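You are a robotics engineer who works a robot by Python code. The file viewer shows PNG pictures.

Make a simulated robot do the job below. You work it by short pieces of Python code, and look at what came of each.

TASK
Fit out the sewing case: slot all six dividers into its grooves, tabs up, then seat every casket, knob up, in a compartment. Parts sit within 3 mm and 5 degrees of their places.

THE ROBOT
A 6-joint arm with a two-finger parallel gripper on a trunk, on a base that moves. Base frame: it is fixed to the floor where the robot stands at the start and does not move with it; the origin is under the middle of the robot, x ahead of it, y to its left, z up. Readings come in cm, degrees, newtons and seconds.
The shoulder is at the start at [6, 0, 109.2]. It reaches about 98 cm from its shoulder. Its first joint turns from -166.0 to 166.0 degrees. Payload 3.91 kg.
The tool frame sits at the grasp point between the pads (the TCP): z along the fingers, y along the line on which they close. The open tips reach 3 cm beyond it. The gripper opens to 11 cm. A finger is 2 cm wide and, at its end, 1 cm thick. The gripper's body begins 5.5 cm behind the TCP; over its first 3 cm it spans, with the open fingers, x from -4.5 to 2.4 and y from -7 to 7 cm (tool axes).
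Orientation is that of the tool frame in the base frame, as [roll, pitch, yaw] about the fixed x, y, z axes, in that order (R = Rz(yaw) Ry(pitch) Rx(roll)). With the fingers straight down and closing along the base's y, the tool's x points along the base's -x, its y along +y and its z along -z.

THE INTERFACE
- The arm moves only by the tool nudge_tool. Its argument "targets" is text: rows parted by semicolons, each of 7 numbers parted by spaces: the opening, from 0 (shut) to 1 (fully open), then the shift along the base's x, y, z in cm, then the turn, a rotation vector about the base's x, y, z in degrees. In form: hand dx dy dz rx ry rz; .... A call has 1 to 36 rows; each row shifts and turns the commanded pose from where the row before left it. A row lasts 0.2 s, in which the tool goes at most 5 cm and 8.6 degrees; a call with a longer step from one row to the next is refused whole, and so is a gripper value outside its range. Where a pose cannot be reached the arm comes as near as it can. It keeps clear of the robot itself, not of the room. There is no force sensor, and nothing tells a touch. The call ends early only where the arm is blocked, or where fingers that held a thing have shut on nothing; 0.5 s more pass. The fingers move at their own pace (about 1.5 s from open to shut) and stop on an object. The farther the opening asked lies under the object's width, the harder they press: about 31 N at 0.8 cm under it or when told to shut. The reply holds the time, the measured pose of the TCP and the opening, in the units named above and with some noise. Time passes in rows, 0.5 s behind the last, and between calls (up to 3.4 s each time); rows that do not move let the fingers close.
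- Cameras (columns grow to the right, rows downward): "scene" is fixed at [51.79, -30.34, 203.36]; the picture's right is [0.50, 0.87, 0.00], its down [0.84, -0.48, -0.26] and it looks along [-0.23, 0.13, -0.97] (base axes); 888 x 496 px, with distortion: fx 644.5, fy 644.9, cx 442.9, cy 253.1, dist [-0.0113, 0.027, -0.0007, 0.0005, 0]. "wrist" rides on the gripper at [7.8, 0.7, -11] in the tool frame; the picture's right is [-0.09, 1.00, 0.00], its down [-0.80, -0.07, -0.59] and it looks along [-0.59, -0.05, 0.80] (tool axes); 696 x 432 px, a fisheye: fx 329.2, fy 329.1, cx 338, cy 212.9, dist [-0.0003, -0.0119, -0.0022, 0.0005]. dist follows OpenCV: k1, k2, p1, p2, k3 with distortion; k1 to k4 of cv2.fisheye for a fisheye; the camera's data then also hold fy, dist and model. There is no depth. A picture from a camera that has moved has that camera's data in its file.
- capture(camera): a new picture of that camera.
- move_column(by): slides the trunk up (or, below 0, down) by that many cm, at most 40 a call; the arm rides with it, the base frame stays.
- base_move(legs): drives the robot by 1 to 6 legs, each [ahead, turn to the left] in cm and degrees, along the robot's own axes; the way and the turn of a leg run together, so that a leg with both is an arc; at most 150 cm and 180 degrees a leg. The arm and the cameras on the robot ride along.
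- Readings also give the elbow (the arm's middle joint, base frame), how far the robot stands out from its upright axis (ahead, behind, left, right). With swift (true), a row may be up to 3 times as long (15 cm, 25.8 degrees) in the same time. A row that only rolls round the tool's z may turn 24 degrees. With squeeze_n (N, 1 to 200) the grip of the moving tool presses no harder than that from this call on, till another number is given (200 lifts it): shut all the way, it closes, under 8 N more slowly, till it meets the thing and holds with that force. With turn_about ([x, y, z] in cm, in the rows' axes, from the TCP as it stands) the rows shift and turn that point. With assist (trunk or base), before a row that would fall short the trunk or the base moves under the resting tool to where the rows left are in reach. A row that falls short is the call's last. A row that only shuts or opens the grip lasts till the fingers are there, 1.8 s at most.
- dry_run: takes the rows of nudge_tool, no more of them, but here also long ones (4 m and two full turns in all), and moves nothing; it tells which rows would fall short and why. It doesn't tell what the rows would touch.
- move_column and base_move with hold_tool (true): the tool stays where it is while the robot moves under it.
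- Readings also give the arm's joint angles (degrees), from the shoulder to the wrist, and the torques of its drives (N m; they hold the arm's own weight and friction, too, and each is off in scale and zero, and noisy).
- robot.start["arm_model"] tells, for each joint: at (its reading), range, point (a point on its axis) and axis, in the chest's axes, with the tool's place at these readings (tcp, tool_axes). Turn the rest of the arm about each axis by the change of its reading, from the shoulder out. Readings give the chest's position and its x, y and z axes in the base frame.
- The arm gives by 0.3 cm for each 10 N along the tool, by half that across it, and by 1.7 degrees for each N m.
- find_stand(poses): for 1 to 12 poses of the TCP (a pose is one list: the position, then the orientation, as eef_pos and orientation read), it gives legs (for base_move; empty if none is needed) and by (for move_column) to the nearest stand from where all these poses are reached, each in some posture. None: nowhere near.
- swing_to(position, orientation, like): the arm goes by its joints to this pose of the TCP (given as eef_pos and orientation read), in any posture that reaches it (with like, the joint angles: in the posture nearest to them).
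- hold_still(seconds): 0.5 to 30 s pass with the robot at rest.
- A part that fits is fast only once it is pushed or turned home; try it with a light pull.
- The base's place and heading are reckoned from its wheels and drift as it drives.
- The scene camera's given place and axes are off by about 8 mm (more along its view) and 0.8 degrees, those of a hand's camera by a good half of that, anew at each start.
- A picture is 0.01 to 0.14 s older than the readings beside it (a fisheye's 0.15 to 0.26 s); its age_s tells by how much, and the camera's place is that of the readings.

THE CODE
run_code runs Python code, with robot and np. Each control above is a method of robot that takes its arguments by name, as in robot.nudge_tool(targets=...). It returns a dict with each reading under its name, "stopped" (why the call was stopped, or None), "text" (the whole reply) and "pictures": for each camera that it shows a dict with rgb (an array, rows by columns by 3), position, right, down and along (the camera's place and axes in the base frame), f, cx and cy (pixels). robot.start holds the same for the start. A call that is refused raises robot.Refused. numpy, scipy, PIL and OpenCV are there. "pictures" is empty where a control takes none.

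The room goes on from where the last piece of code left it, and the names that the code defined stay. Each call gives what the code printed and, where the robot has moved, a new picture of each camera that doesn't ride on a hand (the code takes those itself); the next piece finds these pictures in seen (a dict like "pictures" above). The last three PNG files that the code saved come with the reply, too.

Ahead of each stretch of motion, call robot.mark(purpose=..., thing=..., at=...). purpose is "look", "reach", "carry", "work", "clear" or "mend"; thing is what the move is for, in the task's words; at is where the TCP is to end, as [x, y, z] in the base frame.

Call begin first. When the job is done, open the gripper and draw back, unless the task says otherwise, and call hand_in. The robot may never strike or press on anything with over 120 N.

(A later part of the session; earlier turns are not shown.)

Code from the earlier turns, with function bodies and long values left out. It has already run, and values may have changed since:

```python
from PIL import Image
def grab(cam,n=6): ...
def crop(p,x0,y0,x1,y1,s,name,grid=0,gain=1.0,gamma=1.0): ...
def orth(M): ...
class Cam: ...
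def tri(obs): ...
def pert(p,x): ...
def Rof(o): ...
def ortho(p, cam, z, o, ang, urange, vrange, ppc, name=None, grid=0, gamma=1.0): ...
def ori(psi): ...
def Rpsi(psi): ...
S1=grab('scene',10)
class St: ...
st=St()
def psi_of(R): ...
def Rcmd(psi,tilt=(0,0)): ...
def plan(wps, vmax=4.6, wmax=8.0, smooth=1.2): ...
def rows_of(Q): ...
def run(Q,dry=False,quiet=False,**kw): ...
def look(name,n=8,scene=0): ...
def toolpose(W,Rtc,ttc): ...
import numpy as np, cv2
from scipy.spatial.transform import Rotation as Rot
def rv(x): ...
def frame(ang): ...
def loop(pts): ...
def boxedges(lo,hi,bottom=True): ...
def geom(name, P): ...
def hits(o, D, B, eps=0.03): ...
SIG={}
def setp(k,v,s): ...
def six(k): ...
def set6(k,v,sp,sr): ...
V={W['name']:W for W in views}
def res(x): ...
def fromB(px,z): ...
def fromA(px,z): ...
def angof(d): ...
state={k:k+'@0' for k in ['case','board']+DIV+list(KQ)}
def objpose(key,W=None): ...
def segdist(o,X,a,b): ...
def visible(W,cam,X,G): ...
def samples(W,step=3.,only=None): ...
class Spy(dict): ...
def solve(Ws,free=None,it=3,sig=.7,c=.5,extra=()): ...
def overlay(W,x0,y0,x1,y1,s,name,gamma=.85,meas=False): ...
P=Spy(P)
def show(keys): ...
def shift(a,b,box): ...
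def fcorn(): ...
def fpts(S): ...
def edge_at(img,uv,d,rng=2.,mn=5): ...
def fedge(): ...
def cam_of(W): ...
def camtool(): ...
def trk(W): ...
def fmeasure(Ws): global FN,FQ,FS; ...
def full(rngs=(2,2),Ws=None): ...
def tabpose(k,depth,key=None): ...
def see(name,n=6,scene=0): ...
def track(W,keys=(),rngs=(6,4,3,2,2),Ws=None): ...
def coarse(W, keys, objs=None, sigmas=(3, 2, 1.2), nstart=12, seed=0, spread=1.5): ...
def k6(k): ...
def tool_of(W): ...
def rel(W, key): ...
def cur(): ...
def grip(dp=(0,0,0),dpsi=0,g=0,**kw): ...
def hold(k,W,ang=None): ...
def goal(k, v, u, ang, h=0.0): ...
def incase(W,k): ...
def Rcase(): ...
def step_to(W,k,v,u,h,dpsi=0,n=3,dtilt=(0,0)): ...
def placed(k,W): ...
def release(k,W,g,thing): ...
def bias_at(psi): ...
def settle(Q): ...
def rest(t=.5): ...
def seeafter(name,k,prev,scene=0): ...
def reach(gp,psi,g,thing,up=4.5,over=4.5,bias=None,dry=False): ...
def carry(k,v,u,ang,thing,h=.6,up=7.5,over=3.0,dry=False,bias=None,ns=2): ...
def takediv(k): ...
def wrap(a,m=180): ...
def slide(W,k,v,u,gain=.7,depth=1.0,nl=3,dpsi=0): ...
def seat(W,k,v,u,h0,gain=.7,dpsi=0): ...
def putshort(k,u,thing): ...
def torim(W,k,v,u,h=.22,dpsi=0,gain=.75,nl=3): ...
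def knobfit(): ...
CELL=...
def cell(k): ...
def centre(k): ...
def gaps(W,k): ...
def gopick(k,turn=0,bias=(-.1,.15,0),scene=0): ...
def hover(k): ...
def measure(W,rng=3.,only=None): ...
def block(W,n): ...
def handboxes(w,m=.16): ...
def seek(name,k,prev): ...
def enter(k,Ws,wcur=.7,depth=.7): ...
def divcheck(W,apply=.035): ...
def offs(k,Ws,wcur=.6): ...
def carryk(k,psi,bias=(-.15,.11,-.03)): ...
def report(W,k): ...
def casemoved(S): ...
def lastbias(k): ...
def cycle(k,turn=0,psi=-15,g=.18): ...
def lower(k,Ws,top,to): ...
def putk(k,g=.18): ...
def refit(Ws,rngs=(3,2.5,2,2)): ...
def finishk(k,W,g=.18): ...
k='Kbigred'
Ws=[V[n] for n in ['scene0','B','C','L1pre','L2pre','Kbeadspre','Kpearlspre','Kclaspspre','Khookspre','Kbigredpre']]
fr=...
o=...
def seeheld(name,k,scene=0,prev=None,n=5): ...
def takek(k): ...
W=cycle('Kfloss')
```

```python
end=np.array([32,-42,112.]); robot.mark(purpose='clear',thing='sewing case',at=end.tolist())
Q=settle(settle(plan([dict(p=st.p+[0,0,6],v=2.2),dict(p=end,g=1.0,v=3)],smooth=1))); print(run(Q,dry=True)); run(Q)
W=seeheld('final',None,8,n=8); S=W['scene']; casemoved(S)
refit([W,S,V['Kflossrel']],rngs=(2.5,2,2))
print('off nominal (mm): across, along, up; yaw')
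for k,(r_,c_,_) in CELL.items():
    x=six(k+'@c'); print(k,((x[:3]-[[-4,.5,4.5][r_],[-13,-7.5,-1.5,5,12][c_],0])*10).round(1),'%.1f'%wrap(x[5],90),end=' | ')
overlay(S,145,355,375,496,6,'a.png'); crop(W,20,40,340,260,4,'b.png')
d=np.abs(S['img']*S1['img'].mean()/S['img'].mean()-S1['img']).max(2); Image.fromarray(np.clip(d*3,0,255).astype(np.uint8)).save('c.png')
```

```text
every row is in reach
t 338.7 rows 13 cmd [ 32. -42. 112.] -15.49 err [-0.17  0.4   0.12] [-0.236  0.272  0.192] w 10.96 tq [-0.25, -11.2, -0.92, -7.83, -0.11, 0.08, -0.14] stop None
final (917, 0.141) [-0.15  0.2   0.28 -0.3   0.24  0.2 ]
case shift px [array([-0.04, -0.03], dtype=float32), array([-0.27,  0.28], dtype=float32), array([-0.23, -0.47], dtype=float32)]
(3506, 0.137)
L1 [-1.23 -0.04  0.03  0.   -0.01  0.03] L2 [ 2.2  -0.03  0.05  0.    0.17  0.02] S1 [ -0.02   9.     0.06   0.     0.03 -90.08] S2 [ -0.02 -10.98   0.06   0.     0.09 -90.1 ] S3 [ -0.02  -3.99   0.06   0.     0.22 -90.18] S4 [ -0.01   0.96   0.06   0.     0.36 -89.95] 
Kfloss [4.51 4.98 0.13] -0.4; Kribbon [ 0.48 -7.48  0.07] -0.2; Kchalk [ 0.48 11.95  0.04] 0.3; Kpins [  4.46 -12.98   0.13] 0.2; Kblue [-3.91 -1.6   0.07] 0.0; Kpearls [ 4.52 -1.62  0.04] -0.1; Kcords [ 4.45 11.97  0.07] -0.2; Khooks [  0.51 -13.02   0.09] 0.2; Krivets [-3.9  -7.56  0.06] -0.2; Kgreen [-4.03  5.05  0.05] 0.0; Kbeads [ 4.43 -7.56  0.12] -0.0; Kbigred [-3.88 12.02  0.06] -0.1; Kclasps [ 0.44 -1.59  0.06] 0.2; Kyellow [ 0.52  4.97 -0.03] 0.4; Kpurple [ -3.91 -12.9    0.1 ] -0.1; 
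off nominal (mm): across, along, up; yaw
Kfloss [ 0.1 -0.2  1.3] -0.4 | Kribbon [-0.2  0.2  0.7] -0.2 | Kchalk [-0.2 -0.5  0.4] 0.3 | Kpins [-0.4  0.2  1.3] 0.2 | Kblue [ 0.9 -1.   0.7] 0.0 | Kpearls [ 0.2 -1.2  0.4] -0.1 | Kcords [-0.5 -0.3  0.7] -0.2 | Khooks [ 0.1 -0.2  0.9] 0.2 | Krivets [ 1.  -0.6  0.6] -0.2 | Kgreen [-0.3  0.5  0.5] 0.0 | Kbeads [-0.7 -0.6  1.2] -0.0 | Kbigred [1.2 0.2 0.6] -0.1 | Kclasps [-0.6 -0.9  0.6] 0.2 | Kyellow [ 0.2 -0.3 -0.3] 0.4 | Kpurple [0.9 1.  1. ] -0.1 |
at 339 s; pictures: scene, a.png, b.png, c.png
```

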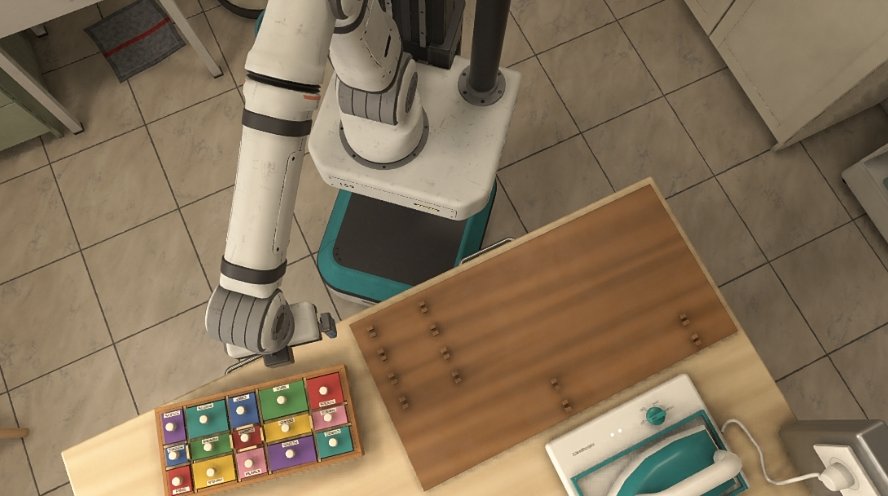

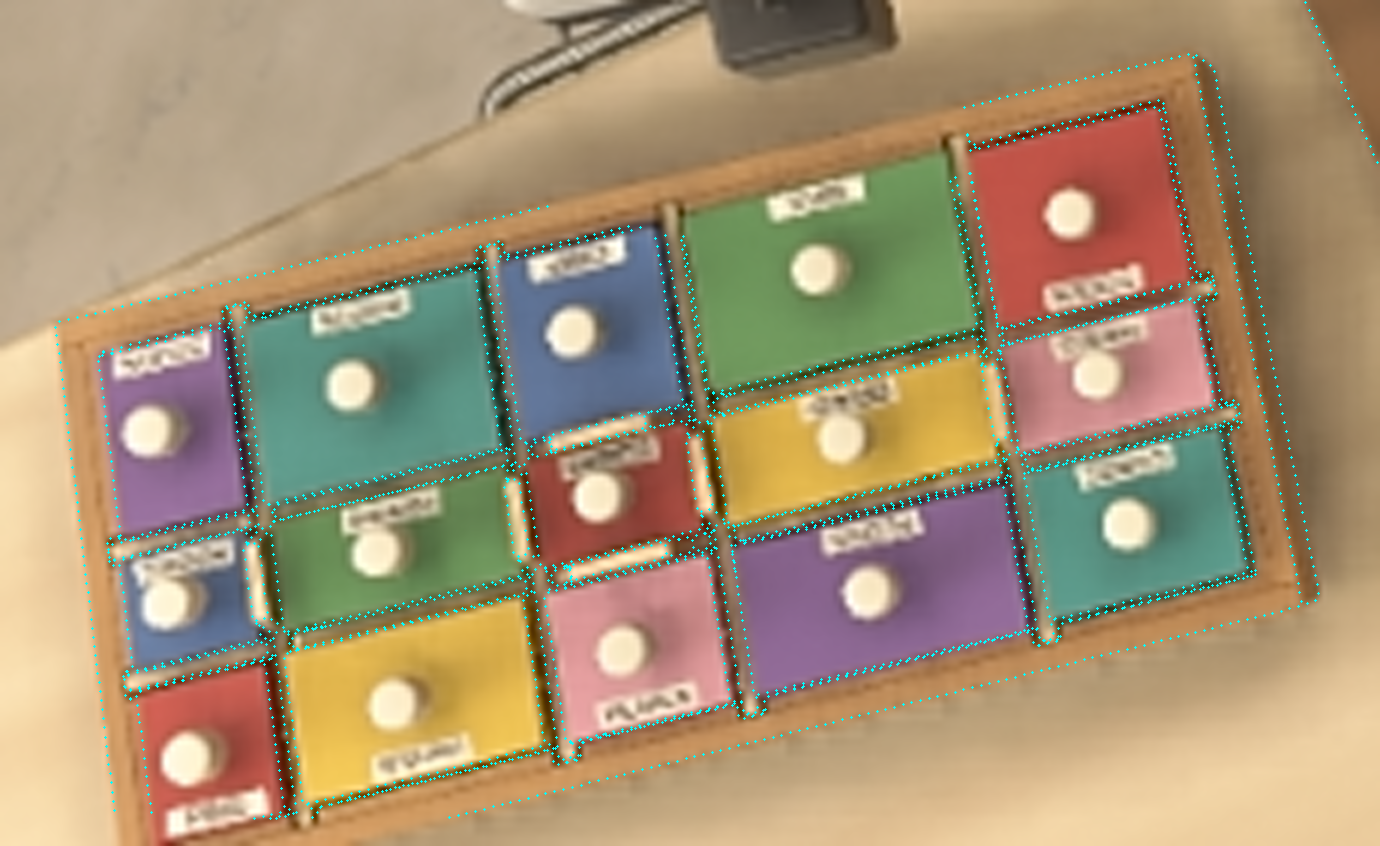

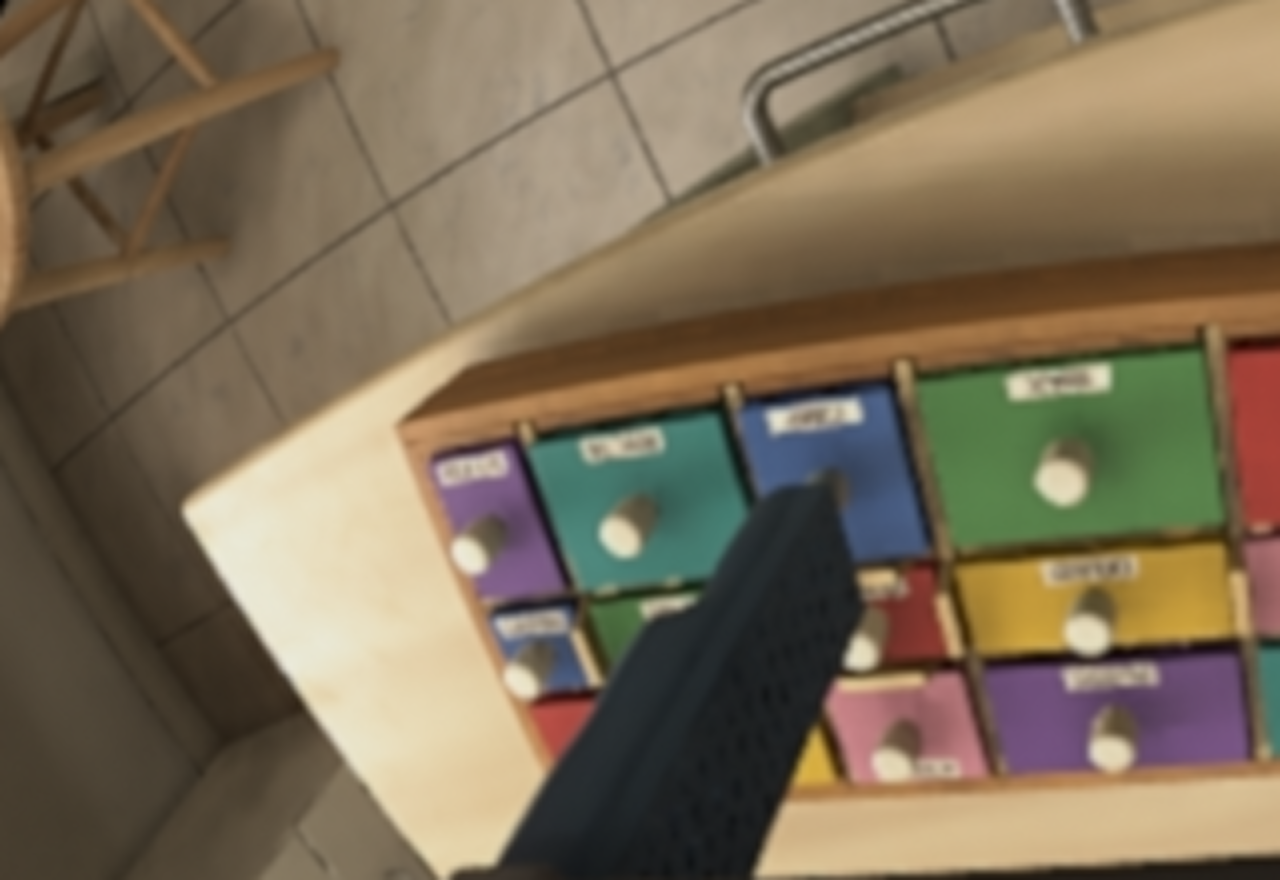

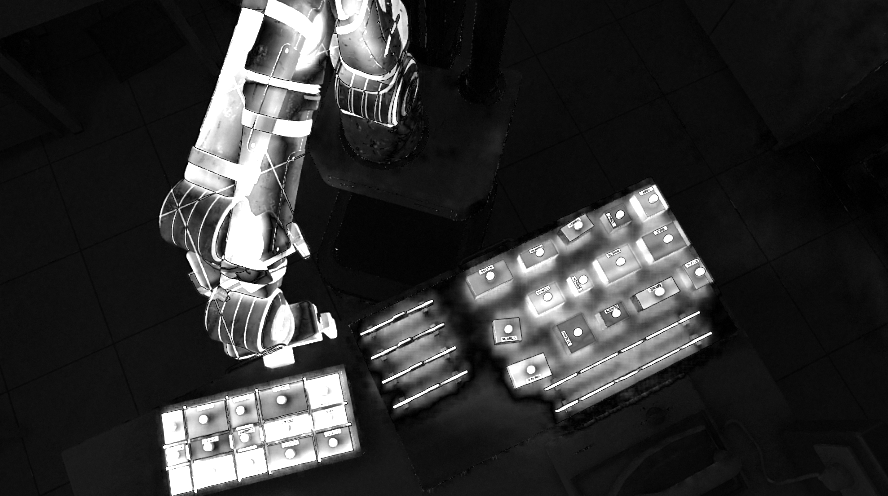

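Request:
hand_in()

```text
Handed in.
```

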